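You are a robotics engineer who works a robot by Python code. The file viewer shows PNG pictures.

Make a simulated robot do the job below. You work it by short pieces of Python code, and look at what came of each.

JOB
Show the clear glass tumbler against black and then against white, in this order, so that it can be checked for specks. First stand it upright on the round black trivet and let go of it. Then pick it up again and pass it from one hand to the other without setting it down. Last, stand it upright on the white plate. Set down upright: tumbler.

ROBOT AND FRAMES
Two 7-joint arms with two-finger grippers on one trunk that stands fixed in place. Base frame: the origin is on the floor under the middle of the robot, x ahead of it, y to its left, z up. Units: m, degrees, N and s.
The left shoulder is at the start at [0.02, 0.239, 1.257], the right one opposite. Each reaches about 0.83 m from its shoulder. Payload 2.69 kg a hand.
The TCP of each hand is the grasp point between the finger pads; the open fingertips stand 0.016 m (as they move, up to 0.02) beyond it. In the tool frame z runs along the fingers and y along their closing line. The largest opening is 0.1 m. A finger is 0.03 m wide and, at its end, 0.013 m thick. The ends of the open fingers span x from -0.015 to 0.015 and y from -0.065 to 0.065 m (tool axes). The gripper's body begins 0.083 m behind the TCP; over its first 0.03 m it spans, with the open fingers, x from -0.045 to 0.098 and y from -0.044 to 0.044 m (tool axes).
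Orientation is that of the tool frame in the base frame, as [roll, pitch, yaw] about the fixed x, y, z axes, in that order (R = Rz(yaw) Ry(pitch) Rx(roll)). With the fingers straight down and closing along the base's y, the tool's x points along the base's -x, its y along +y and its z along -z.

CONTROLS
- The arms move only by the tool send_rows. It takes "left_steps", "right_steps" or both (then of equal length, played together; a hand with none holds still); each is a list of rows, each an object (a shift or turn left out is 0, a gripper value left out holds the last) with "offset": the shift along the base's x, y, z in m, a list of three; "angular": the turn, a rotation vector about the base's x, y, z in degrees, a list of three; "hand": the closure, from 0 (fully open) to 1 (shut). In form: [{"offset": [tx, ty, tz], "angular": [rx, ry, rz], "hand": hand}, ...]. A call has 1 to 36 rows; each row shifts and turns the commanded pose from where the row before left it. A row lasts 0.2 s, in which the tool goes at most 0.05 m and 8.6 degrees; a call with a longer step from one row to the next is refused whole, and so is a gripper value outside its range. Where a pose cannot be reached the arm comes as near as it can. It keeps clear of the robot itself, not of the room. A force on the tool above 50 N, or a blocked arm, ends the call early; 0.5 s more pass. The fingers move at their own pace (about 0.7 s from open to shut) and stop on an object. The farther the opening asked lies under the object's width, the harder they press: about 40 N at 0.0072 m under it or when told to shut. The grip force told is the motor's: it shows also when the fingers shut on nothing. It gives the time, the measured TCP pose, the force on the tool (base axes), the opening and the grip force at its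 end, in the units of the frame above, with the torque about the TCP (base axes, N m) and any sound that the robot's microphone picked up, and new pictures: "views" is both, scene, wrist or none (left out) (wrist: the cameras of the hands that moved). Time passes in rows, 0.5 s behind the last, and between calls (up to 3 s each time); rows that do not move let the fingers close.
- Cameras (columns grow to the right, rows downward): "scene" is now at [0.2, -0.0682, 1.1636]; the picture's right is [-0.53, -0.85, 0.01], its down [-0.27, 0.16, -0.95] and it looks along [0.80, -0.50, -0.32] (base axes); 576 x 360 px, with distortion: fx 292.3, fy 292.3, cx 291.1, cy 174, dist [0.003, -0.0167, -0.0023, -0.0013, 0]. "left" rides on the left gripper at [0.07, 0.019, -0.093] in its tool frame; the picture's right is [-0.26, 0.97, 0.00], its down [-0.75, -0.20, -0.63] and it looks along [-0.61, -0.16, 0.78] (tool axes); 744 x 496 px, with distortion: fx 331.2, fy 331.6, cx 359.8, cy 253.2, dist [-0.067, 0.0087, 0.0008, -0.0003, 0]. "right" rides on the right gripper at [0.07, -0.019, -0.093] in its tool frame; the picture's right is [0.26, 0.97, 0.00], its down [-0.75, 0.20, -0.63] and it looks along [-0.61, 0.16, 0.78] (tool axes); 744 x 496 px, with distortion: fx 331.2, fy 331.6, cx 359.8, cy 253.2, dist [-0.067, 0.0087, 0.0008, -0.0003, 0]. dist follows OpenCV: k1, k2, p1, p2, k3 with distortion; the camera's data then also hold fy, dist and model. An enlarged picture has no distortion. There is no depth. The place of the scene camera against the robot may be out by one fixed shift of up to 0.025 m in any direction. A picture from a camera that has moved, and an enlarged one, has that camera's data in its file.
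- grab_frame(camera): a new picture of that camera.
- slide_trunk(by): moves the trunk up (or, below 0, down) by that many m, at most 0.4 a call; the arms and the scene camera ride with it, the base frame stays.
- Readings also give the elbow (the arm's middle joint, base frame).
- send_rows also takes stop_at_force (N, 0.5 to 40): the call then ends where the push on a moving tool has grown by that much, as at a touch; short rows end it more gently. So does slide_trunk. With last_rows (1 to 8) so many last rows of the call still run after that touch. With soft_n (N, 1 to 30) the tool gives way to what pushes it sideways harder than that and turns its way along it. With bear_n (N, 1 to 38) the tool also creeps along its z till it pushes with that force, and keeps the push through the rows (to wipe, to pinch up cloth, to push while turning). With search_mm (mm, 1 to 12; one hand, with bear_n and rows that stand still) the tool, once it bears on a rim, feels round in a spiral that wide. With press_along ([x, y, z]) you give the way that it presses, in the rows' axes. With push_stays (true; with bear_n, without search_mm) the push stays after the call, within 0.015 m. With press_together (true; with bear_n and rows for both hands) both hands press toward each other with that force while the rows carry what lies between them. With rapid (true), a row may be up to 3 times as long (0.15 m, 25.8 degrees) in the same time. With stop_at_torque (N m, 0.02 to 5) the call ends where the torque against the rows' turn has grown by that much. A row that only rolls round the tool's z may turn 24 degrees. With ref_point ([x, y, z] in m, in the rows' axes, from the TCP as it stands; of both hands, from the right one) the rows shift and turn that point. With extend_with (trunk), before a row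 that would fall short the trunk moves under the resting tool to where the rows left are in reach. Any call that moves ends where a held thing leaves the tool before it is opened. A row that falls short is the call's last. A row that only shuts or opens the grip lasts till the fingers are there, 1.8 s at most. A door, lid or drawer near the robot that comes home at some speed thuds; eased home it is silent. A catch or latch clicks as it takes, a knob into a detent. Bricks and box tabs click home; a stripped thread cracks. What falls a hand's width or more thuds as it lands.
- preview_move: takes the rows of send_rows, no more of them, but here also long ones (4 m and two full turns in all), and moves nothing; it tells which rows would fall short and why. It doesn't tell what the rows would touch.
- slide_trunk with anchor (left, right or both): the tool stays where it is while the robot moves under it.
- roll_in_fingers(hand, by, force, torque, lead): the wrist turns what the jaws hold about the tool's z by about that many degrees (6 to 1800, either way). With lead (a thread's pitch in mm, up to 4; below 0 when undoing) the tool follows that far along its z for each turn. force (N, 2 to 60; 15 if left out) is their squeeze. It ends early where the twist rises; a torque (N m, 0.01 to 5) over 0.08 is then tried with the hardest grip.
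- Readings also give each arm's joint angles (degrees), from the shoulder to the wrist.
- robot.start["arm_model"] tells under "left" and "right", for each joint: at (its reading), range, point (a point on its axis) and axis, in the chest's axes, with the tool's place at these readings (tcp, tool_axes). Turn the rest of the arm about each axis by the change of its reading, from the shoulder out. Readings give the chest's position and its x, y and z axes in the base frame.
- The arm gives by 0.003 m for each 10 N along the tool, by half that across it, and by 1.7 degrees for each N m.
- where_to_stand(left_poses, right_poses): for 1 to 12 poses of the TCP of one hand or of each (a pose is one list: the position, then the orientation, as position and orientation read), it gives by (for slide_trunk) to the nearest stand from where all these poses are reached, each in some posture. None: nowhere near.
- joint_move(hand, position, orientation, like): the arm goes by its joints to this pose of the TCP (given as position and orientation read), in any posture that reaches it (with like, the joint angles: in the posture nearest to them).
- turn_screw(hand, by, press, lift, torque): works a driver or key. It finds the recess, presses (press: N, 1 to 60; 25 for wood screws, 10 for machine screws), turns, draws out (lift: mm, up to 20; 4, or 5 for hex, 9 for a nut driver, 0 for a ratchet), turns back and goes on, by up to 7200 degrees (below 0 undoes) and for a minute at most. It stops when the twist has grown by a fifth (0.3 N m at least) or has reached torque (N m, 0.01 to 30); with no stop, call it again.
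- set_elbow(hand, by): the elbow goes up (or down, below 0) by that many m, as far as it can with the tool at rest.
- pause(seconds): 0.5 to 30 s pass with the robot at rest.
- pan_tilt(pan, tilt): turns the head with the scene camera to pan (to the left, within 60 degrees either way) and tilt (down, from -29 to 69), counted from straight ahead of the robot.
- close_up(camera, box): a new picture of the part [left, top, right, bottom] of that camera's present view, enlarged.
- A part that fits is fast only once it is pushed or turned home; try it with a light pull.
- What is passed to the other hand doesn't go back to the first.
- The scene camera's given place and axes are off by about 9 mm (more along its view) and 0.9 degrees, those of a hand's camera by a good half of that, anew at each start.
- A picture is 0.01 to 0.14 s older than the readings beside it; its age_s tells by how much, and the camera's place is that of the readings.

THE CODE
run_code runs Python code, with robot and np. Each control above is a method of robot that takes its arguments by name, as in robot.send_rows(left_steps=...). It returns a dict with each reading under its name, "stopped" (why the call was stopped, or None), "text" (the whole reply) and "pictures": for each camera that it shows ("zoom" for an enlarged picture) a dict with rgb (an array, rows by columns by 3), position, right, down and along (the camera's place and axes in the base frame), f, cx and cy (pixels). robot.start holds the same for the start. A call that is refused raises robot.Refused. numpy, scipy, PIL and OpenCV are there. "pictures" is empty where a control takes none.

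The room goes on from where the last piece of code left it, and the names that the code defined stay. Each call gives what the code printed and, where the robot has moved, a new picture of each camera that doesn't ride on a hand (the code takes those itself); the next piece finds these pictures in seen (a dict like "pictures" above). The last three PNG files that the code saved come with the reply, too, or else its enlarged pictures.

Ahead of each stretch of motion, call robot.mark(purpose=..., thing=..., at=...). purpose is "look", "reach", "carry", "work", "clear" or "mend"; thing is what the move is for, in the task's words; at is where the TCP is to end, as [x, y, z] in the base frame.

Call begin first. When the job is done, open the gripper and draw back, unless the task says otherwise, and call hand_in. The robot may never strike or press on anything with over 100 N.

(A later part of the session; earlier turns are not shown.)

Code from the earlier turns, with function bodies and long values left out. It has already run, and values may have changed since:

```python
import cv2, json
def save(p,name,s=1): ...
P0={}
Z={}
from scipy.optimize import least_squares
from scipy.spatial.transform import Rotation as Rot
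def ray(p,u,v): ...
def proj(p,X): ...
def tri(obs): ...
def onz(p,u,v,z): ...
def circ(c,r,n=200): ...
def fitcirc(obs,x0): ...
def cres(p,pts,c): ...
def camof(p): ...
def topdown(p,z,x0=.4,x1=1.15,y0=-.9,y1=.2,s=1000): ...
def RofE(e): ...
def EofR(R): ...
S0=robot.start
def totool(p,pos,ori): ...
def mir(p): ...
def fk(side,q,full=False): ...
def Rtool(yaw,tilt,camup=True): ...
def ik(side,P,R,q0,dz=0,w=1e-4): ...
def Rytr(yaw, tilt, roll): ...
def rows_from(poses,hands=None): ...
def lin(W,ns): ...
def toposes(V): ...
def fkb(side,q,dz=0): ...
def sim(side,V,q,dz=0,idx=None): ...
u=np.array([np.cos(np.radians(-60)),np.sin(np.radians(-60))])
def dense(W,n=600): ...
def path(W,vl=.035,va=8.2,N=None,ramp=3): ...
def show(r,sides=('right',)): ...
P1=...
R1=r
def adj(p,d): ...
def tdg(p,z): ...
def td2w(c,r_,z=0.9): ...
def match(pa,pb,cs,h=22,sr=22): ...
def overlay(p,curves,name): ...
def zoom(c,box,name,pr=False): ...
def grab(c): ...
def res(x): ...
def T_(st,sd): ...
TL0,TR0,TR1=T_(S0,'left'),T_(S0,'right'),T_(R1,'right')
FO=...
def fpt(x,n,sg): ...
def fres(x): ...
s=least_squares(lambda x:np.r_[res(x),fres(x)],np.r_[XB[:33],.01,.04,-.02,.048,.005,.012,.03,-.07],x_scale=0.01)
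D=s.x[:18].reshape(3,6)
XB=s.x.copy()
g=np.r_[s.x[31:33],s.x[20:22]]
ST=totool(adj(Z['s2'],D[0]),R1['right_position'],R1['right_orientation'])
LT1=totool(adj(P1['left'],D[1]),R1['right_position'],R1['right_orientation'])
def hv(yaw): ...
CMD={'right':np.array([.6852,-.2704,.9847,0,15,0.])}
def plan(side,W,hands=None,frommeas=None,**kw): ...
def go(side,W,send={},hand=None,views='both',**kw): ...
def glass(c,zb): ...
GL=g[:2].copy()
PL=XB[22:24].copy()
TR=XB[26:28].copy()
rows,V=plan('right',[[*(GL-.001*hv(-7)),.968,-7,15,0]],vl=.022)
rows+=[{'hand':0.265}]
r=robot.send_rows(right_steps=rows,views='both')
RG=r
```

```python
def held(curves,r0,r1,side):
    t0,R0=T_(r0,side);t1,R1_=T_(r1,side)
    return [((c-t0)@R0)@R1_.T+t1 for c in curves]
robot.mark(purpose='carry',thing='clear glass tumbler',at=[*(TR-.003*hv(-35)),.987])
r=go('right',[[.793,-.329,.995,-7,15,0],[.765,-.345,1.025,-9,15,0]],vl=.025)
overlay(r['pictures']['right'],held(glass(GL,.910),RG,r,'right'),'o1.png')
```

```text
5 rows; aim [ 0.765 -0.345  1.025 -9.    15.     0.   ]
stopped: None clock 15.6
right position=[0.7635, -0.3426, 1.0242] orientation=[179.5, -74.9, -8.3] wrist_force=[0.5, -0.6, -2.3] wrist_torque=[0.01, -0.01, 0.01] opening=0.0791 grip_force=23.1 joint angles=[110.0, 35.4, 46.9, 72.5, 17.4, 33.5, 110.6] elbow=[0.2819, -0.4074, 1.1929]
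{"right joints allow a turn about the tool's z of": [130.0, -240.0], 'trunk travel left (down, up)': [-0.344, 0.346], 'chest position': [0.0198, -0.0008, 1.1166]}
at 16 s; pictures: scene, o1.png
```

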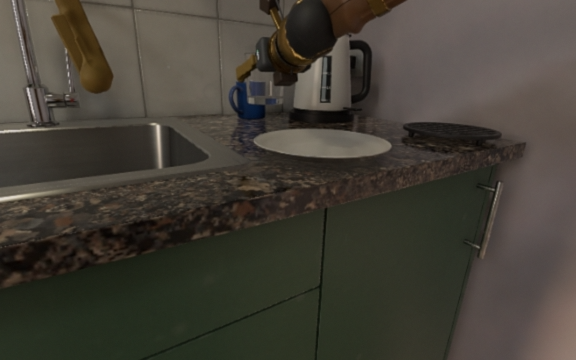

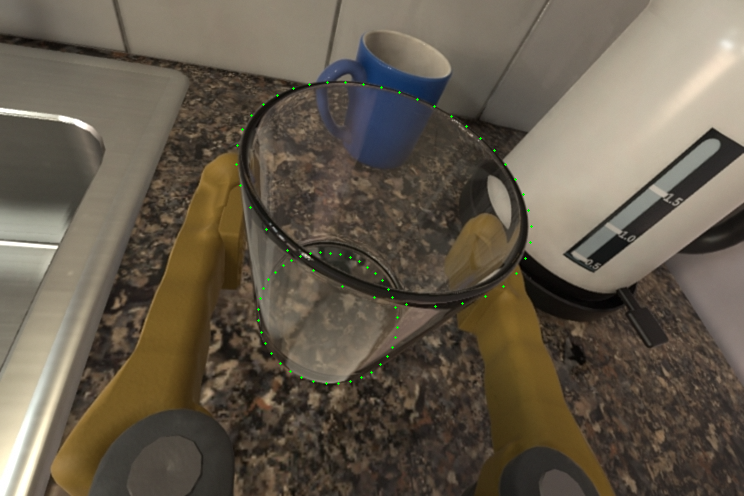

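```python
r=go('right',[[.63,-.50,1.03,-22,15,0],[*(TR-.003*hv(-35)+[.004,.012]),1.016,-34,15,0],[*(TR-.003*hv(-35)),1.004,-35,15,0]],vl=.035)
overlay(r['pictures']['right'],held(glass(GL,.910),RG,r,'right')+[circ(XB[26:29],XB[29],60)],'o1.png')
zoom('scene',[385,60,525,160],'s3')
overlay(Z['s3'],held(glass(GL,.910),RG,r,'right')+[circ([*TR,.930],.09,60)],'o2.png')
```

```text
14 rows; aim [  0.5537  -0.6553   1.004  -35.      15.       0.    ]
stopped: None clock 18.9
right position=[0.5523, -0.6547, 1.0034] orientation=[179.3, -75.0, -34.3] wrist_force=[0.5, -0.6, -3.2] wrist_torque=[0.01, -0.01, 0.0] opening=0.0791 grip_force=23.0 joint angles=[129.8, 82.0, 35.8, 93.9, 9.2, 42.2, 97.0] elbow=[0.0822, -0.5539, 1.1386]
{"right joints allow a turn about the tool's z of": [80.0, -360.0], 'trunk travel left (down, up)': [-0.344, 0.346], 'chest position': [0.0196, -0.001, 1.1166]}
at 19 s; pictures: scene, o1.png, s3.png, o2.png
```

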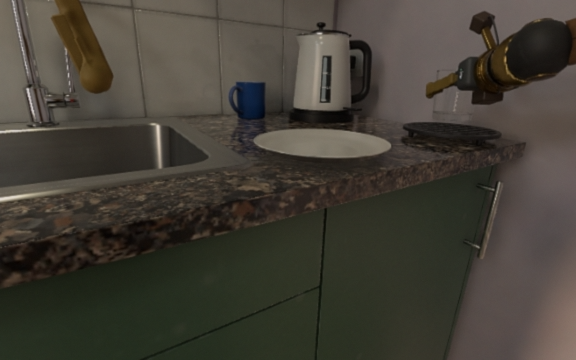

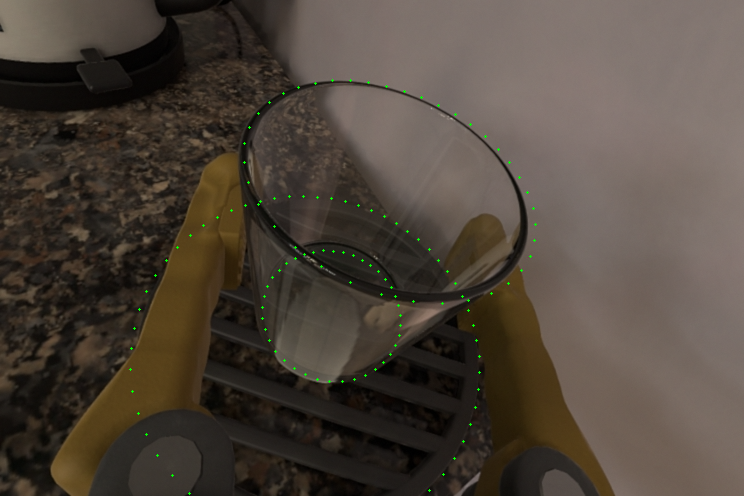

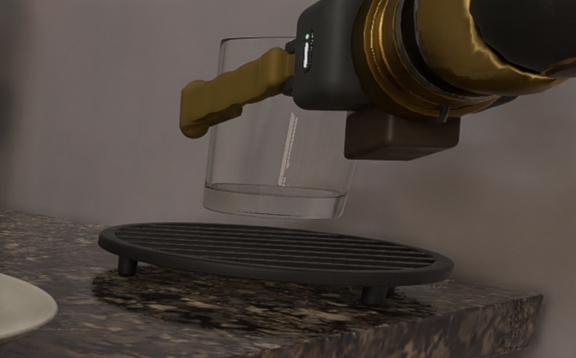

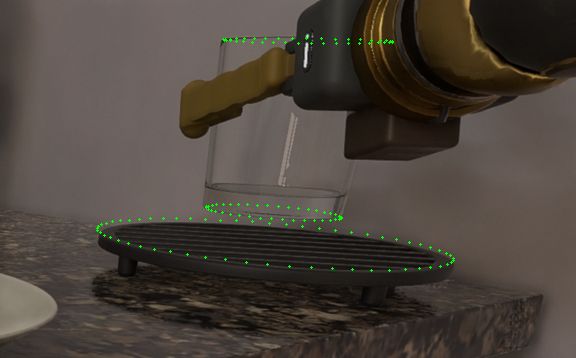

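```python
rows=[{'offset':[0,0,-d]} for d in[.005,.005,.004,.002,.002,.002,.002,.002]]
r=robot.send_rows(right_steps=rows,stop_at_force=3.5,views='both'); show(r); print(r['text'][:300])
zoom('scene',[400,65,510,150],'s4')
```

```text
stopped: stopped in row 8 (right hand): the force on the tool changed by as much as was asked; the commanded pose now lies on the row's line, as far along as the tool got clock 20.9
right position=[0.5523, -0.6543, 0.9862] orientation=[179.7, -74.8, -34.6] wrist_force=[0.3, 0.2, -0.2] wrist_torque=[0.02, 0.01, 0.04] opening=0.0791 grip_force=23.4 joint angles=[126.3, 81.2, 35.9, 93.5, 5.5, 42.2, 102.2] elbow=[0.089, -0.5537, 1.1378]
{"right joints allow a turn about the tool's z of": [70.0, -360.0], 'trunk travel left (down, up)': [-0.344, 0.346], 'chest position': [0.0194, -0.0008, 1.1166], 'stopped in row 8 (right hand)': "the force on the tool changed by as much as was asked; the commanded pose now lies on the row's line, as far along as the tool got"}
clock: 20.9
left_position: [0.43, -0.0047, 1.0208]
left_orientation: [179.7, -0.1, 180.0]
left_wrist_force: [-1.1, 0.4, 0.1]
left_wrist_torque: [0.02, 0.02, -0.02]
left_opening: 0.0997
left_grip_force: 0.1
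left_joint angles: [146.5, -8.1, 37.1, 91.9, -17.3, -57.0, 45.1]
left_elbow: [0.2134, 0.1745,
at 21 s; pictures: scene, s4.png
```

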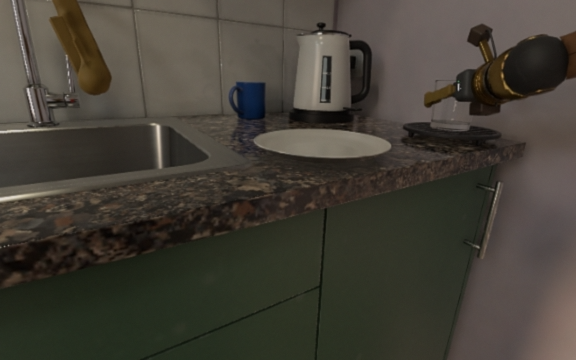

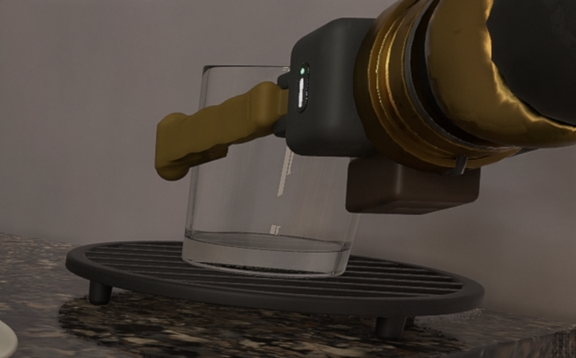

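```python
RT_=r
GT=held([np.array([[*GL,.910]])],RG,r,'right')[0][0]; print('tumbler base',GT)
CMD['right']=np.array([.5530,-.6548,.9860,-35,15,0.])
back=[*(GT[:2]-.105*hv(-35)),.985]
robot.mark(purpose='clear',thing='clear glass tumbler',at=back)
rows,V=plan('right',[[*back,-35,16,0]],vl=.028)
rows=[{'hand':0.0}]+rows
print(robot.preview_move(right_steps=rows)['text'])
r=robot.send_rows(right_steps=rows,views='both'); CMD['right']=V[-1].copy(); show(r)
r['pictures']['right']['cam']=2
overlay(r['pictures']['right'],glass(GT,GT[2]),'o1.png')
zoom('scene',[400,65,510,150],'s4')
from scipy.spatial import cKDTree
def box(x,y,z,st=.003):
    G=np.array(np.meshgrid(*[np.linspace(a,b,int((b-a)/st)+2) for a,b in(x,y,z)])).reshape(3,-1).T
    m=np.zeros(len(G),bool)
    for j,(a,b) in enumerate((x,y,z)): m|=np.isclose(G[:,j],a)|np.isclose(G[:,j],b)
    return G[m]
def handpts(op):
    F=[]
    for z in np.arange(-.074,.0086,.002):
        t=(z+.074)/.0825; yo=.046+t*.018; yi=.033+t*.022
        if z>-.022: yi=min(.051,.0424+(z+.022)*.3)
        for y in np.linspace(yi,yo,6):
            for x in np.linspace(-.0115,.0115,8): F.append([x,y,z])
    for x in np.linspace(-.015,.015,16):
        rr=np.sqrt(max(.0075**2-max(abs(x)-.009,0)**2,0))
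        for a in np.linspace(0,6.28,16): F.append([x,.0575+rr*np.cos(a),.0085+rr*np.sin(a)])
    F=np.array(F); h=np.array([0,.033,-.074]); F=(F-h)@Rot.from_euler('x',(0.1-op)/2/.085).as_matrix().T+h
    return np.r_[F,F*[1,-1,1],box((-.014,.014),(-.043,.043),(-.085,-.065)),box((-.023,.023),(-.044,.044),(-.115,-.083)),box((-.045,-.02),(-.02,.02),(-.115,-.082)),box((.055,.1),(-.04,.04),(-.13,-.083),.005),box((-.045,.045),(-.045,.045),(-.25,-.115),.008)]
def clear(dy,tR,tL,hR,hL):
    o=[]
    HO,HC=handpts(.1),handpts(.077)
    def put(H,yaw,t,h,b): return H@Rytr(yaw,t,0).T+[*(-(b+.002)*hv(yaw)),h]
    T=cKDTree(put(HC,0,tR,hR,0)); o.append(min(T.query(put(HO,-dy,tL,hL,b),distance_upper_bound=.04)[0].min() for b in[0,.015,.03,.05,.07]))
    T=cKDTree(put(HC,-dy,tL,hL,0)); o.append(T.query(put(HC,0,tR,hR,0),distance_upper_bound=.04)[0].min()); o.append(min(T.query(put(HO,0,tR,hR,b),distance_upper_bound=.04)[0].min() for b in[0,.015,.03,.05,.07]))
    return np.round(o,4)
for dy in[100,110,120,135,150,170]:
    print(dy,[clear(dy,tR,13,.029,.070) for tR in(14,18)])
```

```text
tumbler base [ 0.5545 -0.6565  0.9292]
every row is in reach
stopped: None clock 23.1
right position=[0.4645, -0.5967, 0.9847] orientation=[179.1, -74.0, -34.0] wrist_force=[0.3, 0.4, -0.2] wrist_torque=[0.01, -0.03, -0.02] opening=0.0998 grip_force=0.1 joint angles=[131.5, 102.1, 41.3, 118.6, 5.6, 55.8, 83.4] elbow=[-0.0035, -0.5591, 1.0683]
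{"right joints allow a turn about the tool's z of": [110.0, -260.0], 'trunk travel left (down, up)': [-0.344, 0.346], 'chest position': [0.0193, -0.0007, 1.1166]}
100 [array([0.0005, 0.0076, 0.0076]), array([0.0003, 0.0053, 0.0053])]
110 [array([0.0007, 0.0087, 0.0087]), array([0.0003, 0.0062, 0.0062])]
120 [array([0.0005, 0.0098, 0.0108]), array([0.0003, 0.0069, 0.0081])]
135 [array([0.0008, 0.0054, 0.0085]), array([0.0003, 0.0033, 0.0069])]
150 [array([0.0034, 0.0036, 0.0055]), array([0.0011, 0.0014, 0.0036])]
170 [array([0.0086, 0.007 , 0.007 ]), array([0.0074, 0.0055, 0.0055])]
at 23 s; pictures: scene, o1.png, s4.png
```

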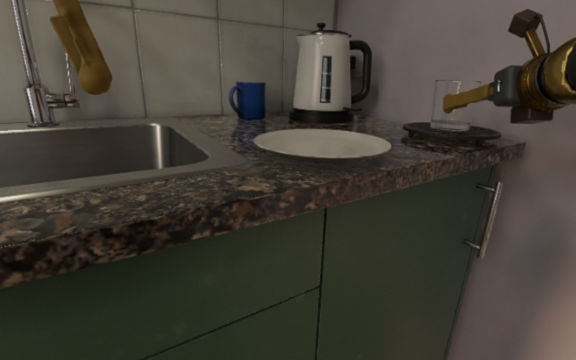

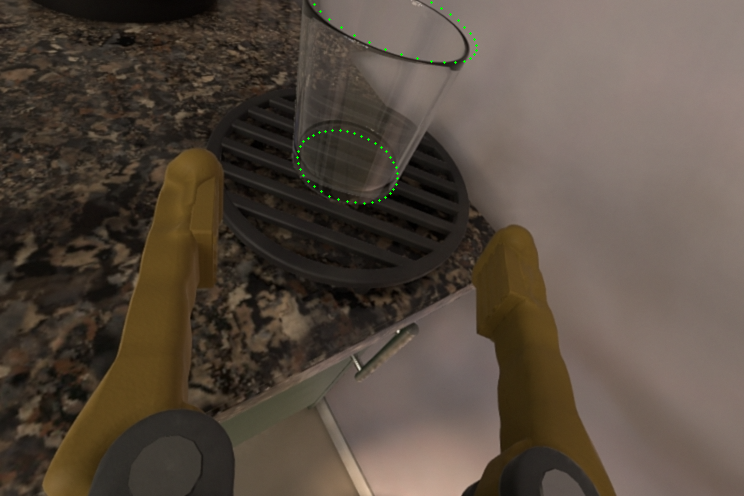

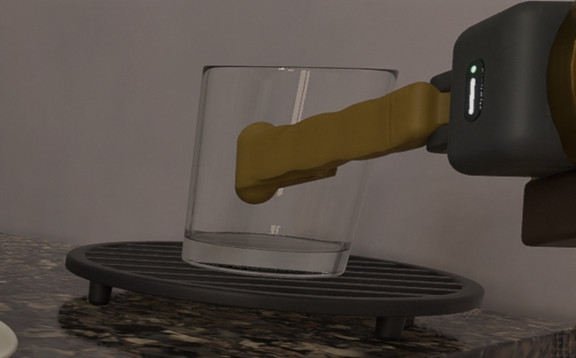

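```python
RB_=r
HO,HC=handpts(.1),handpts(.077)
def put(H,yaw,t,h,b): return H@Rytr(yaw,t,0).T+[*(-(b+.004)*hv(yaw)),h]
def clear(dy,tR,tL,hR,hL,sl=.6):
    o=[]
    T=cKDTree(put(HC,0,tR,hR,0)); o.append(min(T.query(put(HO,-dy,tL,hL+sl*b,b),distance_upper_bound=.04)[0].min() for b in[0,.007,.015,.03,.05,.07]))
    T=cKDTree(put(HC,-dy,tL,hL,0)); o.append(T.query(put(HC,0,tR,hR,0),distance_upper_bound=.04)[0].min()); o.append(min(T.query(put(HO,0,tR,hR,b),distance_upper_bound=.04)[0].min() for b in[0,.015,.03,.05,.07]))
    return np.round(o,4)
for dy in[100,110,115,120,130]:
    print(dy,[clear(dy,15,13,.028,.074,sl) for sl in(.3,.6,1)])
HP=np.array([.50,-.13]); HZ=1.01
for HP in[np.array([.50,-.13]),np.array([.46,-.10]),np.array([.5,-.05])]:
  for yR,yL in[(50,-65),(45,-70),(55,-60)]:
    WR=[CMD['right'],[*(GT[:2]-.004*hv(-35)),.957,-35,15,0],[.53,-.6,1.03,-30,15,0],[*(HP-.004*hv(yR)),HZ+.028,yR,15,0],[*(HP-.004*hv(yR)),HZ+.028,yR,15,0],[*(HP-.12*hv(yR)),HZ+.028,yR,15,0],[.38,-.42,1.06,20,15,0],[.38,-.42,1.06,20,15,0],[.38,-.42,1.06,20,15,0]]
    L0=[*r['left_position'],0,90,180]; LH=[*(HP-.004*hv(yL)),HZ+.074,yL,13,0]
    WL=[L0,L0,L0,[*(HP-.09*hv(yL)),HZ+.125,yL,13,0],LH,LH,LH,[*(PL-.03*u),1.025,-57,13,0],[*(PL-.008*u),.987,-57,13,0]]
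    nn=[1,1,16,4,2,3,4,2]
    print(HP,yR,yL,robot.preview_move(right_steps=rows_from(toposes(lin(WR,nn))),left_steps=rows_from(toposes(lin(WL,nn))))['text'][:330])
zoom('right',[200,0,490,295],'rg3')
```

```text
100 [array([0.0006, 0.01  , 0.01  ]), array([0.0006, 0.01  , 0.01  ]), array([0.0006, 0.01  , 0.01  ])]
110 [array([0.0027, 0.0114, 0.0114]), array([0.0027, 0.0114, 0.0114]), array([0.0027, 0.0114, 0.0114])]
115 [array([0.0039, 0.0125, 0.0125]), array([0.0039, 0.0125, 0.0125]), array([0.0039, 0.0125, 0.0125])]
120 [array([0.0058, 0.0134, 0.0138]), array([0.0058, 0.0134, 0.0138]), array([0.0058, 0.0134, 0.0138])]
130 [array([0.0046, 0.0096, 0.0125]), array([0.0046, 0.0096, 0.0125]), array([0.0046, 0.0096, 0.0125])]
[ 0.5  -0.13] 50 -65 every row is in reach
[ 0.5  -0.13] 45 -70 every row is in reach
[ 0.5  -0.13] 55 -60 every row is in reach
[ 0.46 -0.1 ] 50 -65 every row is in reach
[ 0.46 -0.1 ] 45 -70 right hand would fall short: row 24, 25, 26 (row 24: joint 4 at its end (1 is at the shoulder); short by 0.04 m and 0.0 degrees; another posture of the arm reaches the last pose; with extend_with the robot looks for a place from which the rows are in reach)
[ 0.46 -0.1 ] 55 -60 every row is in reach
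[ 0.5  -0.05] 50 -65 every row is in reach
[ 0.5  -0.05] 45 -70 every row is in reach
[ 0.5  -0.05] 55 -60 every row is in reach
at 23 s; pictures: scene, rg3.png
```

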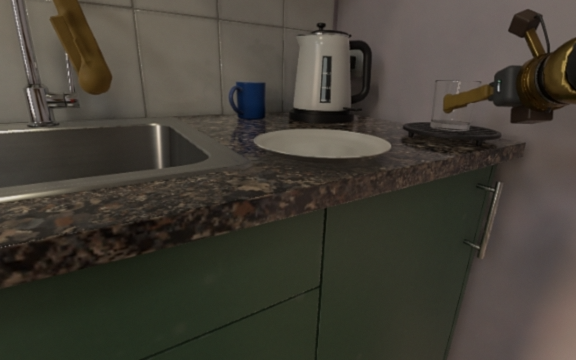

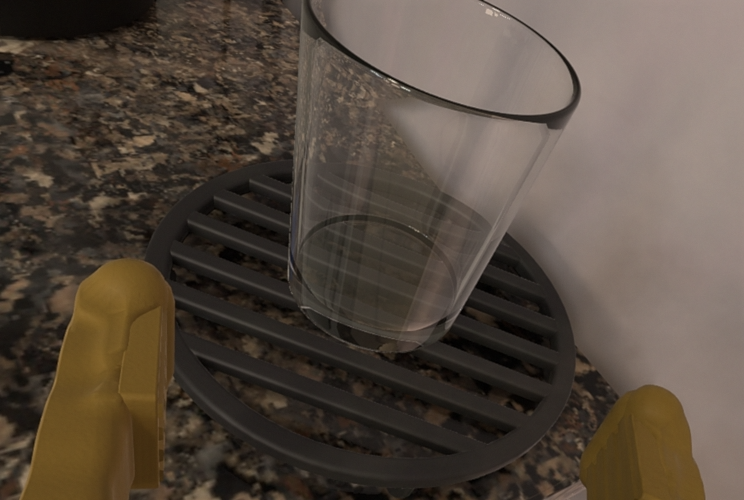

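```python
for dy in[165,170,175,180]:
    print(dy,[clear(dy,16,13,hR,hL,.2) for hR,hL in((.028,.074),(.029,.072))])
for HP in[np.array([.50,-.10]),np.array([.48,-.06]),np.array([.52,-.03])]:
  for yR,yL in[(85,-92),(92,-85)]:
    WR=[CMD['right'],[*(GT[:2]-.004*hv(-35)),.957,-35,16,0],[.53,-.6,1.03,-30,16,0],[*(HP-.004*hv(yR)),HZ+.028,yR,16,0],[*(HP-.004*hv(yR)),HZ+.028,yR,16,0],[*(HP-.12*hv(yR)),HZ+.028,yR,16,0],[.38,-.48,1.06,20,15,0],[.38,-.48,1.06,20,15,0],[.38,-.48,1.06,20,15,0]]
    L0=[*r['left_position'],0,90,180]; LH=[*(HP-.004*hv(yL)),HZ+.074,yL,13,0]
    WL=[L0,L0,L0,[*(HP-.09*hv(yL)),HZ+.095,yL,13,0],LH,LH,LH,[*(PL-.03*u),1.025,-57,13,0],[*(PL-.008*u),.987,-57,13,0]]
    nn=[1,1,16,4,2,3,4,2]
    print(HP,yR,yL,robot.preview_move(right_steps=rows_from(toposes(lin(WR,nn))),left_steps=rows_from(toposes(lin(WL,nn))))['text'][:430])
    sim('right',lin(WR,nn),r['right_joint angles'],-.14,idx=[18,24,27]); sim('left',lin(WL,nn),r['left_joint angles'],-.14,idx=[18,22,33])
q=adj(Z['rg3'],D[2]); pts=[(303,3),(330,42),(400,87),(470,112),(540,123),(581,88),(550,41),(490,3)]
f=least_squares(lambda x:cres(q,pts,np.r_[x,GT[2]+.0916,.0397]),GT[:2],x_scale=.01); print(f.x,f.fun*q['f'])
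f2=least_squares(lambda x:cres(q,pts,np.r_[x,.0397]),GT+[0,0,.0916],x_scale=.01); print(f2.x,f2.fun*q['f'])
pts=[(147,255),(190,192),(280,160),(520,242),(576,360),(540,447),(400,487),(260,449),(190,395)]
f3=least_squares(lambda x:cres(q,pts,np.r_[x[:2],.925,x[2]]),[*TR,.09],x_scale=.01); print(f3.x,f3.fun*q['f'])
```

```text
165 [array([0.0121, 0.011 , 0.0111]), array([0.0093, 0.0081, 0.0082])]
170 [array([0.0136, 0.0121, 0.0122]), array([0.0108, 0.0092, 0.0093])]
175 [array([0.015 , 0.0133, 0.0132]), array([0.0123, 0.0104, 0.0104])]
180 [array([0.0164, 0.0143, 0.0144]), array([0.0136, 0.0115, 0.0115])]
[ 0.5 -0.1] 85 -92 every row is in reach
18 [ 0.5  -0.1   1.04 85.   16.    0.  ] [ 91.  55.  86.  99. 159.  42. -77.] 0.0 [ 0.25 -0.49  1.11]
24 [ 0.49 -0.22  1.04 85.   16.    0.  ] [ 90.  67.  88.  93. 162.  59. -84.] 0.0 [ 0.19 -0.52  1.11]
27 [ 0.38 -0.48  1.06 20.   15.    0.  ] [ 82. 122.  94. 124. 153.  20. -64.] 0.0 [-0.1  -0.53  1.14]
18 [  0.5   -0.01   1.1  -92.    13.     0.  ] [116.  33.  60.  92.  19. -41.  81.] 0.0 [0.3  0.39 1.22]
22 [  0.5   -0.1    1.08 -92.    13.     0.  ] [110.  22.  64.  88.  22. -32.  79.] 0.0 [0.33 0.34 1.21]
33 [  0.56  -0.33   0.99 -57.    13.     0.  ] [ 85. -17.  81.  56.  14.  17.  79.] 0.0 [0.34 0.12 1.08]
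[ 0.5 -0.1] 92 -85 every row is in reach
18 [ 0.5  -0.1   1.04 92.   16.    0.  ] [ 92.  51.  84.  92. 164.  51. -83.] 0.0 [ 0.26 -0.47  1.12]
24 [ 0.5  -0.22  1.04 92.   16.    0.  ] [ 90.  60.  88.  83. 164.  69. -87.] 0.0 [ 0.23 -0.5   1.11]
27 [ 0.38 -0.48  1.06 20.   15.    0.  ] [ 81. 122.  95. 124. 154.  20. -65.] 0.0 [-0.1  -0.53  1.14]
18 [  0.49  -0.01   1.1  -85.    13.     0.  ] [116.  38.  62. 101.  17. -28.  83.] 0.0 [0.29 0.41 1.22]
22 [  0.5   -0.1    1.08 -85.    13.     0.  ] [109.  25.  68.  95.  19. -20.  81.] 0.0 [0.33 0.35 1.2 ]
33 [  0.56  -0.33   0.99 -57.    13.     0.  ] [ 86. -17.  79.  56.  12.  17.  83.] 0.0 [0.34 0.12 1.09]
[ 0.48 -0.06] 85 -92 every row is in reach
18 [ 0.48 -0.06  1.04 85.   16.    0.  ] [ 87.  53.  92. 105. 150.  36. -68.] 0.0 [ 0.26 -0.48  1.1 ]
24 [ 0.47 -0.18  1.04 85.   16.    0.  ] [ 83.  67.  96. 102. 157.  51. -78.] 0.0 [ 0.19 -0.52  1.1 ]
27 [ 0.38 -0.48  1.06 20.   15.    0.  ] [ 80. 122.  95. 124. 156.  19. -67.] 0.0 [-0.1  -0.53  1.15]
18 [  0.48   0.03   1.1  -92.    13.     0.  ] [119.  40.  56.  98.  19. -42.  79.] 0.0 [0.28 0.43 1.23]
22 [  0.48  -0.06   1.08 -92.    13.     0.  ] [113.  29.  61.  96.  23. -32.  76.] 0.0 [0.32 0.37 1.21]
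33 [  0.56  -0.33   0.99 -57.    13.     0.  ] [ 85. -17.  82.  56.  15.  17.  77.] 0.0 [0.34 0.12 1.08]
[ 0.48 -0.06] 92 -85 every row is in reach
18 [ 0.48 -0.06  1.04 92.   16.    0.  ] [ 90.  50.  87.  99. 159.  44. -78.] 0.0 [ 0.27 -0.47  1.11]
24 [ 0.48 -0.18  1.04 92.   16.    0.  ] [ 89.  61.  89.  92. 162.  61. -84.] 0.0 [ 0.22 -0.51  1.11]
27 [ 0.38 -0.48  1.06 20.   15.    0.  ] [ 81. 122.  94. 124. 154.  20. -65.] 0.0 [-0.1  -0.53  1.14]
18 [  0.47   0.03   1.1  -85.    13.     0.  ] [120.  45.  58. 107.  18. -30.  82.] 0.0 [0.26 0.45 1.22]
22 [  0.48  -0.06   1.08 -85.    13.     0.  ] [112.  33.  65. 103.  21. -20.  78.] 0.0 [0.31 0.39 1.21]
33 [  0.56  -0.33   0.99 -57.    13.     0.  ] [ 85. -17.  80.  56.  13.  17.  80.] 0.0 [0.34 0.12 1.08]
[ 0.52 -0.03] 85 -92 every row is in reach
18 [ 0.52 -0.03  1.04 85.   16.    0.  ] [122.  31.  39.  95.  41. -41.  59.] 0.0 [ 0.3  -0.39  1.24]
24 [ 0.51 -0.15  1.04 85.   16.    0.  ] [128.  42.  29.  94.  32. -53.  61.] 0.0 [ 0.25 -0.45  1.24]
27 [ 0.38 -0.48  1.06 20.   15.    0.  ] [170.  31. -59. 124.  87. -68.  25.] 0.0 [ 0.1  -0.43  1.37]
18 [  0.52   0.06   1.1  -92.    13.     0.  ] [119.  38.  53.  86.  20. -52.  79.] 0.0 [0.29 0.42 1.23]
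22 [  0.52  -0.03   1.08 -92.    13.     0.  ] [114.  28.  57.  86.  24. -42.  76.] 0.0 [0.32 0.37 1.22]
33 [  0.56  -0.33   0.99 -57.    13.     0.  ] [ 84. -17.  83.  56.  15.  17.  75.] 0.0 [0.34 0.12 1.08]
[ 0.52 -0.03] 92 -85 every row is in reach
18 [ 0.52 -0.03  1.04 92.   16.    0.  ] [ 84.  41.  96.  88. 152.  48. -73.] 0.0 [ 0.3  -0.43  1.09]
24 [ 0.52 -0.15  1.04 92.   16.    0.  ] [ 83.  52.  99.  83. 156.  63. -80.] 0.0 [ 0.26 -0.47  1.09]
27 [ 0.38 -0.48  1.06 20.   15.    0.  ] [ 79. 122.  95. 124. 157.  19. -68.] 0.0 [-0.1  -0.53  1.15]
18 [  0.51   0.06   1.1  -85.    13.     0.  ] [120.  43.  54.  96.  19. -40.  80.] 0.0 [0.27 0.44 1.23]
22 [  0.52  -0.03   1.08 -85.    13.     0.  ] [113.  32.  60.  94.  23. -31.  77.] 0.0 [0.31 0.39 1.21]
33 [  0.56  -0.33   0.99 -57.    13.     0.  ] [ 85. -17.  82.  56.  14.  17.  77.] 0.0 [0.34 0.12 1.08]
[ 0.552  -0.6516] [ 2.9571  0.4483 -0.1609  0.3442 -1.9076  3.9973  0.8499  1.0258]
[ 0.5541 -0.6537  1.0195] [ 0.3061 -0.1598  0.0287  0.6937 -1.8684  1.6604 -1.1841 -0.9893]
[ 0.5553 -0.6584  0.091 ] [ 2.7755 -0.7936 -2.0079 -1.9553  2.7291 -0.6265 -0.0765 -1.3712 -0.4472]
at 23 s; pictures: scene
```

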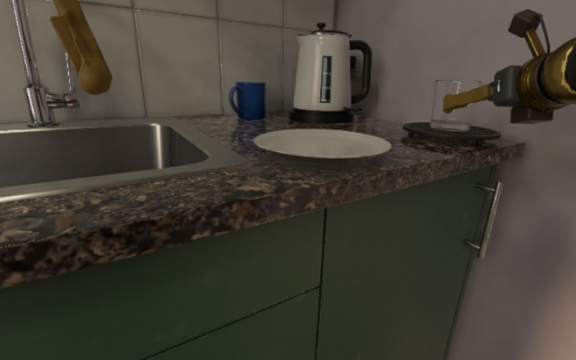

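```python
def ytr(R):
    z=R[:,2]; yaw=np.degrees(np.arctan2(z[1],z[0])); t=np.degrees(-np.arcsin(z[2]))
    M_=Rtool(yaw,t).T@R; return np.array([yaw,t,np.degrees(np.arctan2(M_[1,0],M_[0,0]))])
def meas(r,sd): t,R=T_(r,sd); return np.r_[t,ytr(R)]
r=robot.pause(seconds=1.5); print(meas(r,'right'))
a=Z['rg3']['rgb'].astype(float); b=zoom('right',[200,0,490,295],'rg4')['rgb'].astype(float)
ga,gb=[cv2.cvtColor(v.astype(np.float32),cv2.COLOR_RGB2GRAY) for v in(a,b)]
m=cv2.matchTemplate(gb,ga[20:140,290:600],cv2.TM_CCOEFF_NORMED); _,mx,_,l=cv2.minMaxLoc(m); print(mx,l)
if mx>.9 and abs(l[0]-290)<8 and abs(l[1]-20)<8:
    GT=np.array([.5541,-.6545,.929]); CMD['right']=meas(r,'right')
    tgt=[*(GT[:2]-.003*hv(-35)),.958]
    robot.mark(purpose='reach',thing='clear glass tumbler',at=tgt)
    rows,V=plan('right',[[*tgt,-35,16,0]],vl=.025)
    rows+=[{'hand':0.305}]
    r=robot.send_rows(right_steps=rows,views='both'); CMD['right']=V[-1].copy(); show(r); RG2=r; print(meas(r,'right'),V[-1])
    r['pictures']['right']['cam']=2
    overlay(r['pictures']['right'],glass(GT,GT[2]),'o1.png')
    zoom('scene',[400,65,510,150],'s4')
```

```text
[  0.4646  -0.5967   0.9847 -35.0363  15.998   -0.2581]
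0.9972764849662781 (290, 20)
stopped: None clock 27.7
right position=[0.5554, -0.6516, 0.9575] orientation=[179.9, -74.0, -35.1] wrist_force=[-0.2, 0.3, 1.3] wrist_torque=[-0.04, 0.01, -0.01] opening=0.0758 grip_force=30.9 joint angles=[122.8, 77.9, 33.0, 91.5, 2.1, 42.2, 110.7] elbow=[0.1039, -0.5517, 1.1422]
{"right joints allow a turn about the tool's z of": [70.0, -360.0], 'trunk travel left (down, up)': [-0.344, 0.346], 'chest position': [0.0193, -0.0007, 1.1166]}
[  0.5554  -0.6516   0.9575 -35.204   16.      -0.0287] [  0.5516  -0.6528   0.958  -35.      16.       0.    ]
at 28 s; pictures: scene, rg4.png, o1.png, s4.png
```

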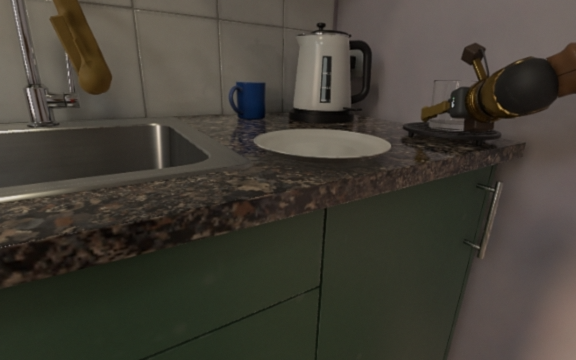

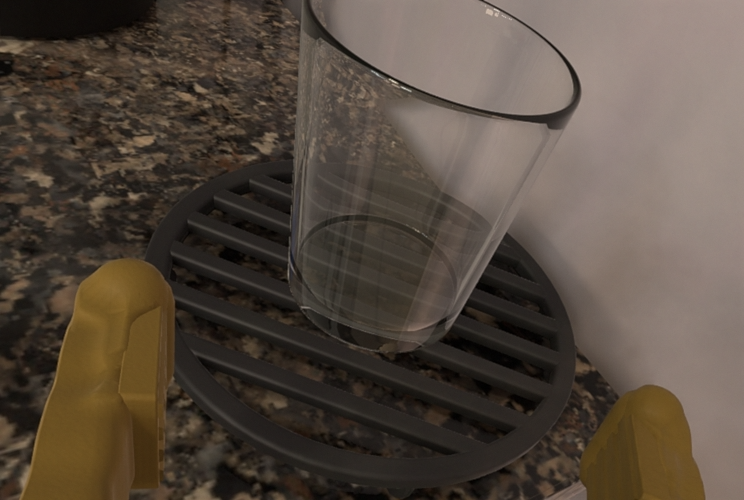

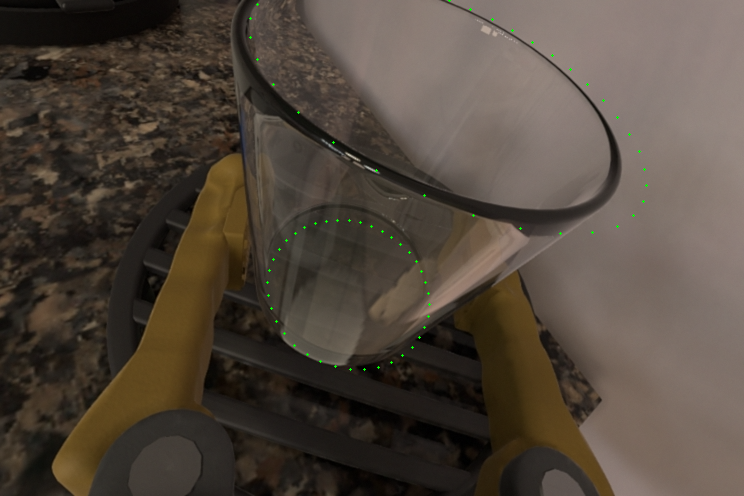

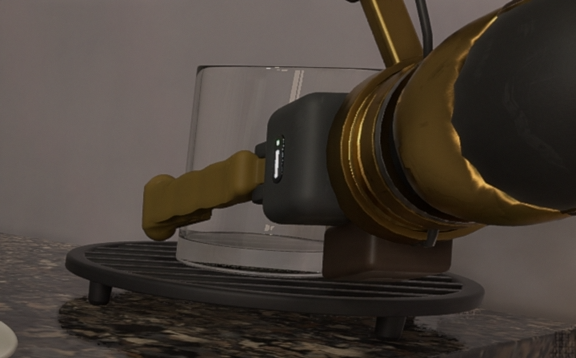

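```python
q=adj(r['pictures']['right'],D[2]); pts=[(231,35),(250,88),(340,162),(440,207),(540,223),(600,205),(622,165),(580,82),(500,24)]
f2=least_squares(lambda x:cres(q,pts,np.r_[x,.0397]),GT+[0,0,.0916],x_scale=.01); print(f2.x,f2.fun*q['f'])
G2=np.array([*f2.x[:2],.929])
CMD['right']=np.array([.5555,-.6522,.958,-35,16,0.]); CMD['left']=np.array([.4303,-.0058,1.0216,-60,90,120.])
HP=np.array([.52,-.07]); HZ=1.0; yR,yL=88,-90
WR=[[.552,-.648,.99,-35,16,0],[.54,-.58,1.03,-24,16,0],[.525,-.32,1.035,40,16,0],[*(HP-.002*hv(yR)),HZ+.029,yR,16,0]]
WL=[[.47,.045,1.06,-76,52,60],[*(HP-.10*hv(yL)),HZ+.085,yL,13,0]]
rr,VR=plan('right',WR,vl=.035,va=7); rl,VL=plan('left',WL,N=len(rr)); print(len(rr),max(np.linalg.norm(x['angular']) for x in rl))
sim('right',VR,r['right_joint angles'],-.14,idx=range(0,40,3)); sim('left',VL,r['left_joint angles'],-.14,idx=range(0,40,3))
print(robot.preview_move(right_steps=rr,left_steps=rl)['text'])
```

```text
[ 0.5572 -0.6516  1.0198] [ 4.3853 -2.3913 -3.0547 -2.6963  0.113   4.2734 -0.0241 -5.4437 -4.0169]
22 6.283175496283458
0 [  0.56  -0.65   0.96 -35.    16.     0.  ] [123.  78.  33.  91.   2.  42. 110.] 0.0 [ 0.12 -0.55  1.14]
3 [  0.55  -0.62   1.01 -31.57  16.     0.  ] [135.  85.  35. 100.  13.  44.  90.] 0.0 [ 0.09 -0.56  1.13]
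6 [  0.54  -0.53   1.03 -12.81  16.     0.  ] [138.  94.  40. 113.  21.  36.  70.] 0.0 [ 0.05 -0.56  1.1 ]
9 [ 0.53 -0.45  1.03  7.81 16.    0.  ] [134.  95.  45. 116.  42.  21.  46.] 0.0 [ 0.05 -0.56  1.1 ]
12 [ 0.53 -0.37  1.03 28.43 16.    0.  ] [129.  89.  47. 114. 105.  12. -17.] 0.001 [ 0.07 -0.56  1.12]
15 [ 0.52 -0.28  1.03 49.05 16.    0.  ] [109.  79.  65. 110. 154.  20. -68.] 0.0 [ 0.13 -0.55  1.13]
18 [ 0.52 -0.18  1.03 69.25 16.    0.  ] [ 99.  65.  75. 104. 164.  31. -79.] 0.0 [ 0.2  -0.52  1.13]
21 [ 0.52 -0.08  1.03 85.98 16.    0.  ] [ 93.  49.  82.  93. 164.  42. -82.] 0.0 [ 0.27 -0.46  1.12]
0 [  0.43  -0.01   1.02 -60.    90.   120.  ] [147.  -8.  37.  92. -17. -57.  45.] 0.0 [0.24 0.18 1.36]
3 [  0.44   0.01   1.03 -63.68  81.76 106.85] [150.  -2.  35.  98. -15. -48.  50.] 0.0 [0.23 0.21 1.38]
6 [  0.45   0.03   1.04 -68.93  69.53  87.49] [151.   7.  32. 104. -10. -38.  54.] 0.0 [0.22 0.26 1.38]
9 [  0.46   0.04   1.06 -73.81  57.58  68.71] [149.  16.  32. 106.  -4. -33.  57.] 0.0 [0.23 0.31 1.37]
12 [  0.48   0.04   1.06 -78.32  45.95  50.59] [144.  25.  35. 105.   3. -31.  60.] 0.0 [0.24 0.36 1.34]
15 [  0.49   0.04   1.07 -82.51  34.66  33.13] [136.  31.  39. 102.  11. -33.  62.] 0.0 [0.26 0.39 1.3 ]
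18 [  0.51   0.04   1.08 -86.39  23.69  16.29] [128.  34.  44.  97.  20. -39.  65.] 0.0 [0.27 0.4  1.27]
21 [  0.52   0.03   1.08 -89.61  14.17   1.78] [120.  34.  48.  91.  28. -45.  70.] 0.0 [0.29 0.4  1.24]
every row is in reach
at 28 s; pictures: scene
```

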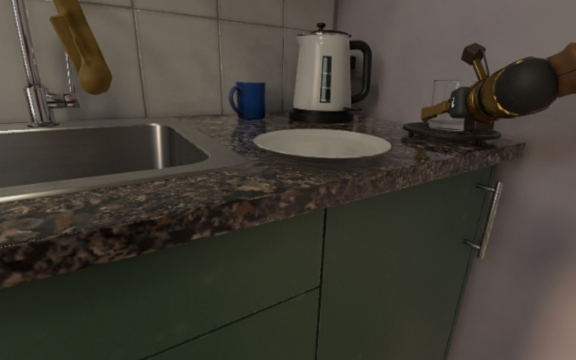

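```python
robot.mark(purpose='carry',thing='clear glass tumbler',at=[float(v) for v in VR[-1][:3]])
r=robot.send_rows(right_steps=rr,left_steps=rl,views='both'); show(r,('left','right')); CMD['right']=VR[-1].copy(); CMD['left']=VL[-1].copy()
def tag(r):
    for i,c in enumerate(['scene','left','right']):
        if c in r['pictures']: r['pictures'][c]['cam']=i
tag(r); RH=r
for sd in CMD: print(sd,meas(r,sd),CMD[sd])
cur=held(glass(G2,G2[2]),RG2,r,'right')
zoom('scene',[0,0,260,162],'s5')
overlay(r['pictures']['right'],cur,'o1.png'); overlay(r['pictures']['left'],cur,'o2.png'); overlay(Z['s5'],cur,'o3.png')
```

```text
stopped: None clock 33.7
left position=[0.5171, 0.0304, 1.0841] orientation=[-179.4, -76.8, -90.9] wrist_force=[-0.6, 0.2, -0.1] wrist_torque=[0.01, 0.01, -0.03] opening=0.0997 grip_force=0.1 joint angles=[119.6, 33.8, 48.4, 90.3, 28.9, -46.2, 70.8] elbow=[0.2734, 0.3993, 1.2381]
right position=[0.518, -0.0721, 1.0295] orientation=[-179.8, -73.7, 87.7] wrist_force=[-0.5, -0.1, -2.7] wrist_torque=[0.0, 0.0, 0.0] opening=0.0758 grip_force=31.4 joint angles=[79.3, 46.9, 101.6, 91.9, 146.5, 47.6, -69.7] elbow=[0.2563, -0.4554, 1.0786]
{"left joints allow a turn about the tool's z of": [300.0, -120.0], "right joints allow a turn about the tool's z of": [250.0, -120.0], 'trunk travel left (down, up)': [-0.344, 0.346], 'chest position': [0.0192, 0.0005, 1.1183]}
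right [ 0.518  -0.0721  1.0295 87.9084 16.2999  0.0585] [ 0.5199 -0.072   1.029  88.     16.      0.    ]
left [  0.5171   0.0304   1.0841 -90.2837  13.1993   0.1407] [  0.52    0.03    1.085 -90.     13.      0.   ]
at 34 s; pictures: scene, o1.png, o2.png, o3.png
```

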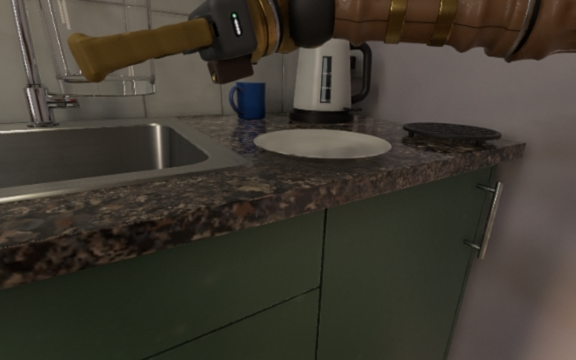

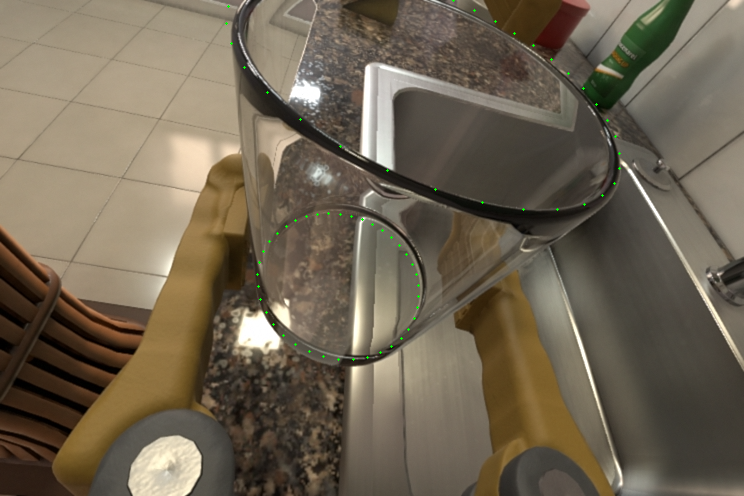

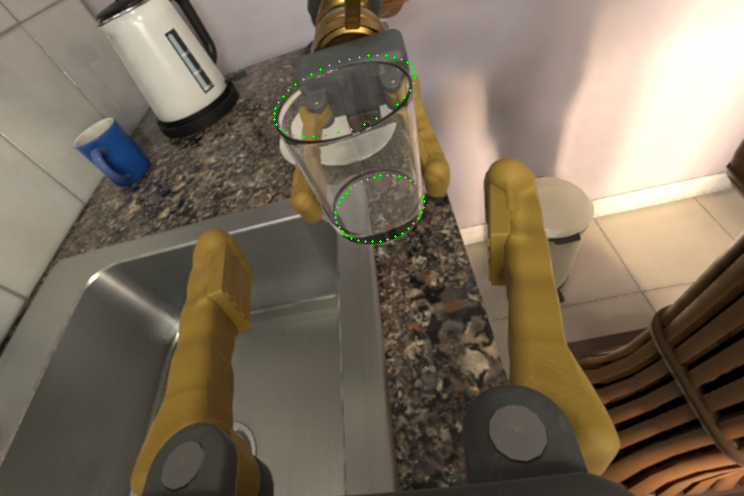

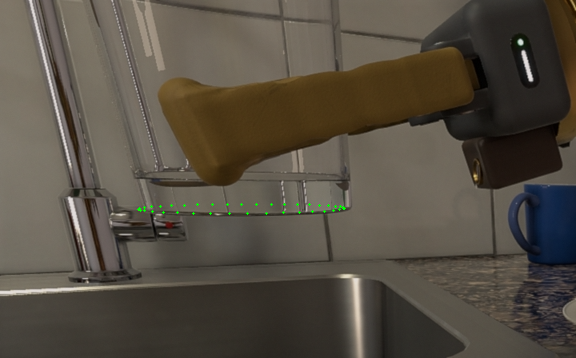

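```python
GH=held([np.array([G2,G2+[0,0,.072]])],RG2,r,'right')[0]; print(GH)
off=CMD['left'][:3]-meas(r,'left')[:3]
tgt=GH[1]+[0,.002,0]
robot.mark(purpose='reach',thing='clear glass tumbler',at=[float(v) for v in tgt])
r=go('left',[[*(tgt+off*.7),yL,13,0]],vl=.025); print(meas(r,'left'),meas(r,'right'),r['right_wrist_force'])
overlay(r['pictures']['left'],held(glass(G2,G2[2]),RG2,r,'right'),'o2.png'); save(grab('right'),'o1.png')
```

```text
[[ 0.5169 -0.0707  1.001 ]
 [ 0.5171 -0.0703  1.073 ]]
6 rows; aim [  0.5191  -0.0686   1.0736 -90.      13.      -0.    ]
stopped: None clock 35.3
left position=[0.5182, -0.0691, 1.072] orientation=[-179.3, -76.8, -90.9] wrist_force=[0.4, 0.0, 0.5] wrist_torque=[0.0, -0.02, 0.01] opening=0.0997 grip_force=0.0 joint angles=[114.5, 21.8, 54.3, 86.7, 34.2, -37.0, 68.8] elbow=[0.3063, 0.3384, 1.2311]
{"left joints allow a turn about the tool's z of": [300.0, -120.0], 'trunk travel left (down, up)': [-0.344, 0.346], 'chest position': [0.0192, 0.0005, 1.1183]}
[  0.5182  -0.0691   1.072  -90.181   13.199    0.1642] [ 0.518  -0.0722  1.0295 87.8042 16.3     0.0292] [-0.2, -0.7, -2.9]
at 35 s; pictures: scene, o2.png, o1.png
```

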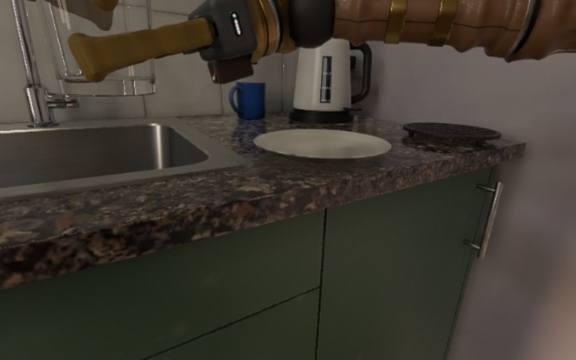

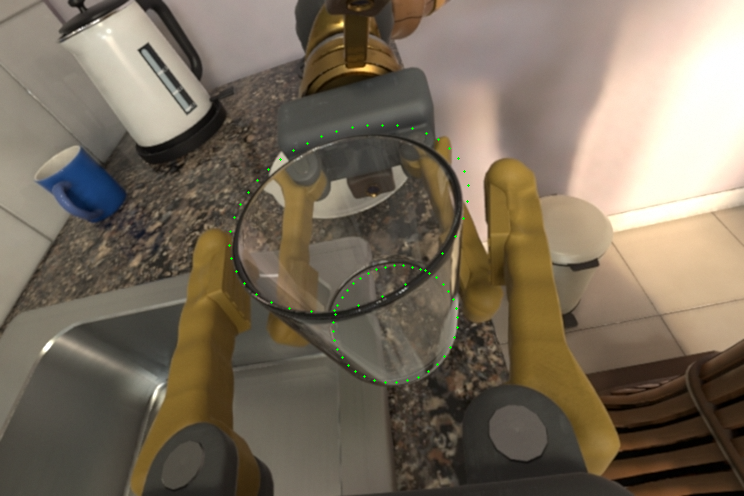

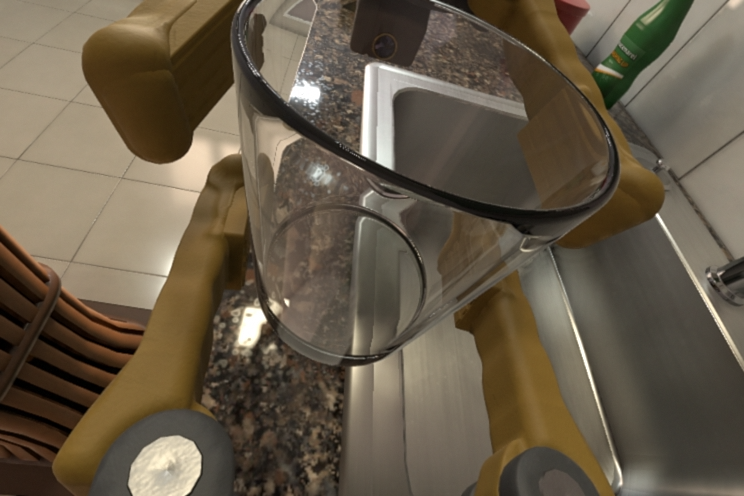

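```python
r=robot.send_rows(left_steps=[{'hand':0.255}],views='both'); tag(r); show(r,('left','right')); RL=r
overlay(r['pictures']['left'],held(glass(G2,G2[2]),RG2,r,'right'),'o2.png'); save(grab('right'),'o1.png')
```

```text
stopped: None clock 36.3
left position=[0.5184, -0.0691, 1.0722] orientation=[179.5, -77.2, -90.0] wrist_force=[0.2, -0.4, -0.1] wrist_torque=[-0.03, -0.04, 0.04] opening=0.0818 grip_force=30.8 joint angles=[114.2, 21.9, 54.5, 86.5, 34.3, -37.3, 68.8] elbow=[0.3075, 0.3364, 1.2295]
right position=[0.5179, -0.072, 1.0296] orientation=[-179.9, -73.7, 87.7] wrist_force=[-0.5, -0.2, -3.2] wrist_torque=[0.0, -0.01, -0.03] opening=0.0758 grip_force=31.2 joint angles=[79.3, 46.9, 101.6, 92.0, 146.5, 47.5, -69.7] elbow=[0.2594, -0.4562, 1.0793]
{"left joints allow a turn about the tool's z of": [300.0, -120.0], 'trunk travel left (down, up)': [-0.344, 0.346], 'chest position': [0.0192, 0.0005, 1.1183]}
at 36 s; pictures: scene, o2.png, o1.png
```

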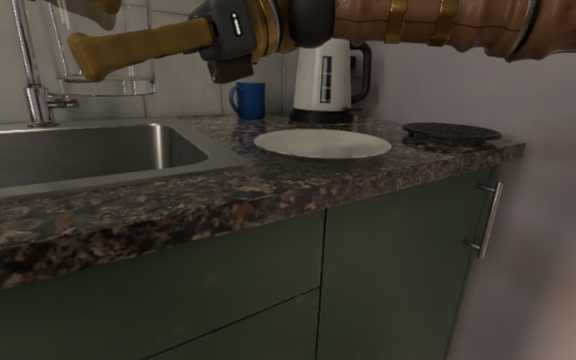

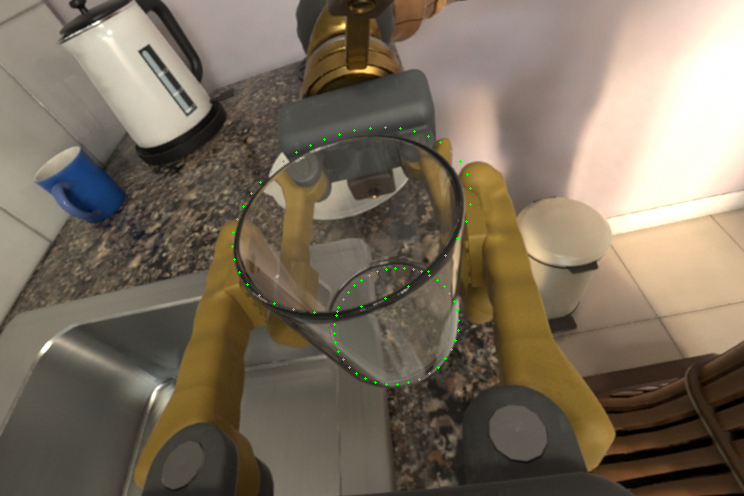

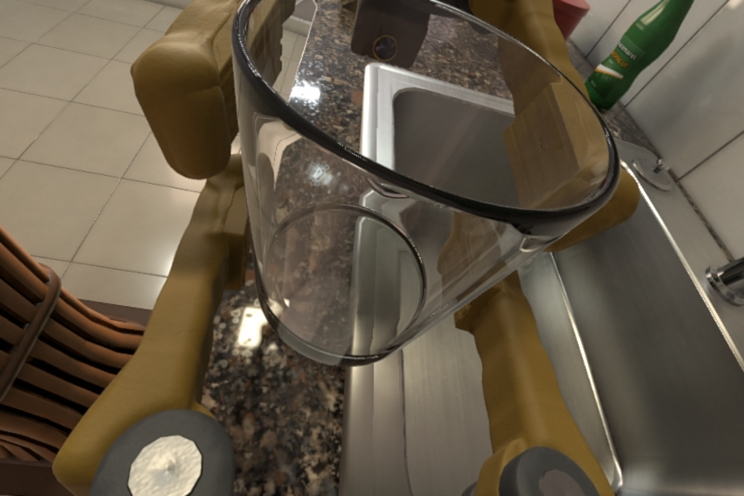

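```python
c=CMD['right']
WR=[[*(c[:2]-.075*hv(88)),1.029,88,16,0],[.50,-.30,1.045,55,16,0],[.44,-.54,1.06,8,16,0]]
rr,VR=plan('right',WR,vl=.035,va=7.5); rr=[{'hand':0.0}]+rr
pv=robot.preview_move(right_steps=rr); print(len(rr),pv['text'])
if pv['text'].startswith('every'):
    robot.mark(purpose='clear',thing='clear glass tumbler',at=[.44,-.54,1.06])
    r=robot.send_rows(right_steps=rr,views='both'); tag(r); show(r,('left','right')); CMD['right']=VR[-1].copy()
    GLc=held(glass(G2,G2[2]),RG2,RL,'right')
    overlay(grab('left'),held(GLc,RL,r,'left')+[circ(XB[22:25],XB[25],60)],'o2.png')
    zoom('scene',[0,0,260,162],'s5'); overlay(Z['s5'],held(GLc,RL,r,'left'),'o3.png')
```

```text
18 every row is in reach
stopped: None clock 40.9
left position=[0.5182, -0.0692, 1.0718] orientation=[179.4, -77.2, -90.0] wrist_force=[0.3, 0.4, -0.5] wrist_torque=[0.01, 0.02, 0.03] opening=0.0818 grip_force=31.1 joint angles=[114.3, 21.8, 54.4, 86.4, 34.3, -37.4, 68.9] elbow=[0.3058, 0.3348, 1.2299]
right position=[0.4396, -0.5395, 1.0608] orientation=[-179.8, -74.0, 7.6] wrist_force=[0.7, 0.3, -0.4] wrist_torque=[-0.01, 0.0, 0.01] opening=0.1002 grip_force=0.1 joint angles=[67.9, 113.3, 104.9, 114.5, 136.0, 8.7, -41.7] elbow=[-0.0723, -0.5452, 1.1642]
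{"right joints allow a turn about the tool's z of": [240.0, -160.0], 'trunk travel left (down, up)': [-0.344, 0.346], 'chest position': [0.0187, -0.0004, 1.1172]}
at 41 s; pictures: scene, o2.png, s5.png, o3.png
```

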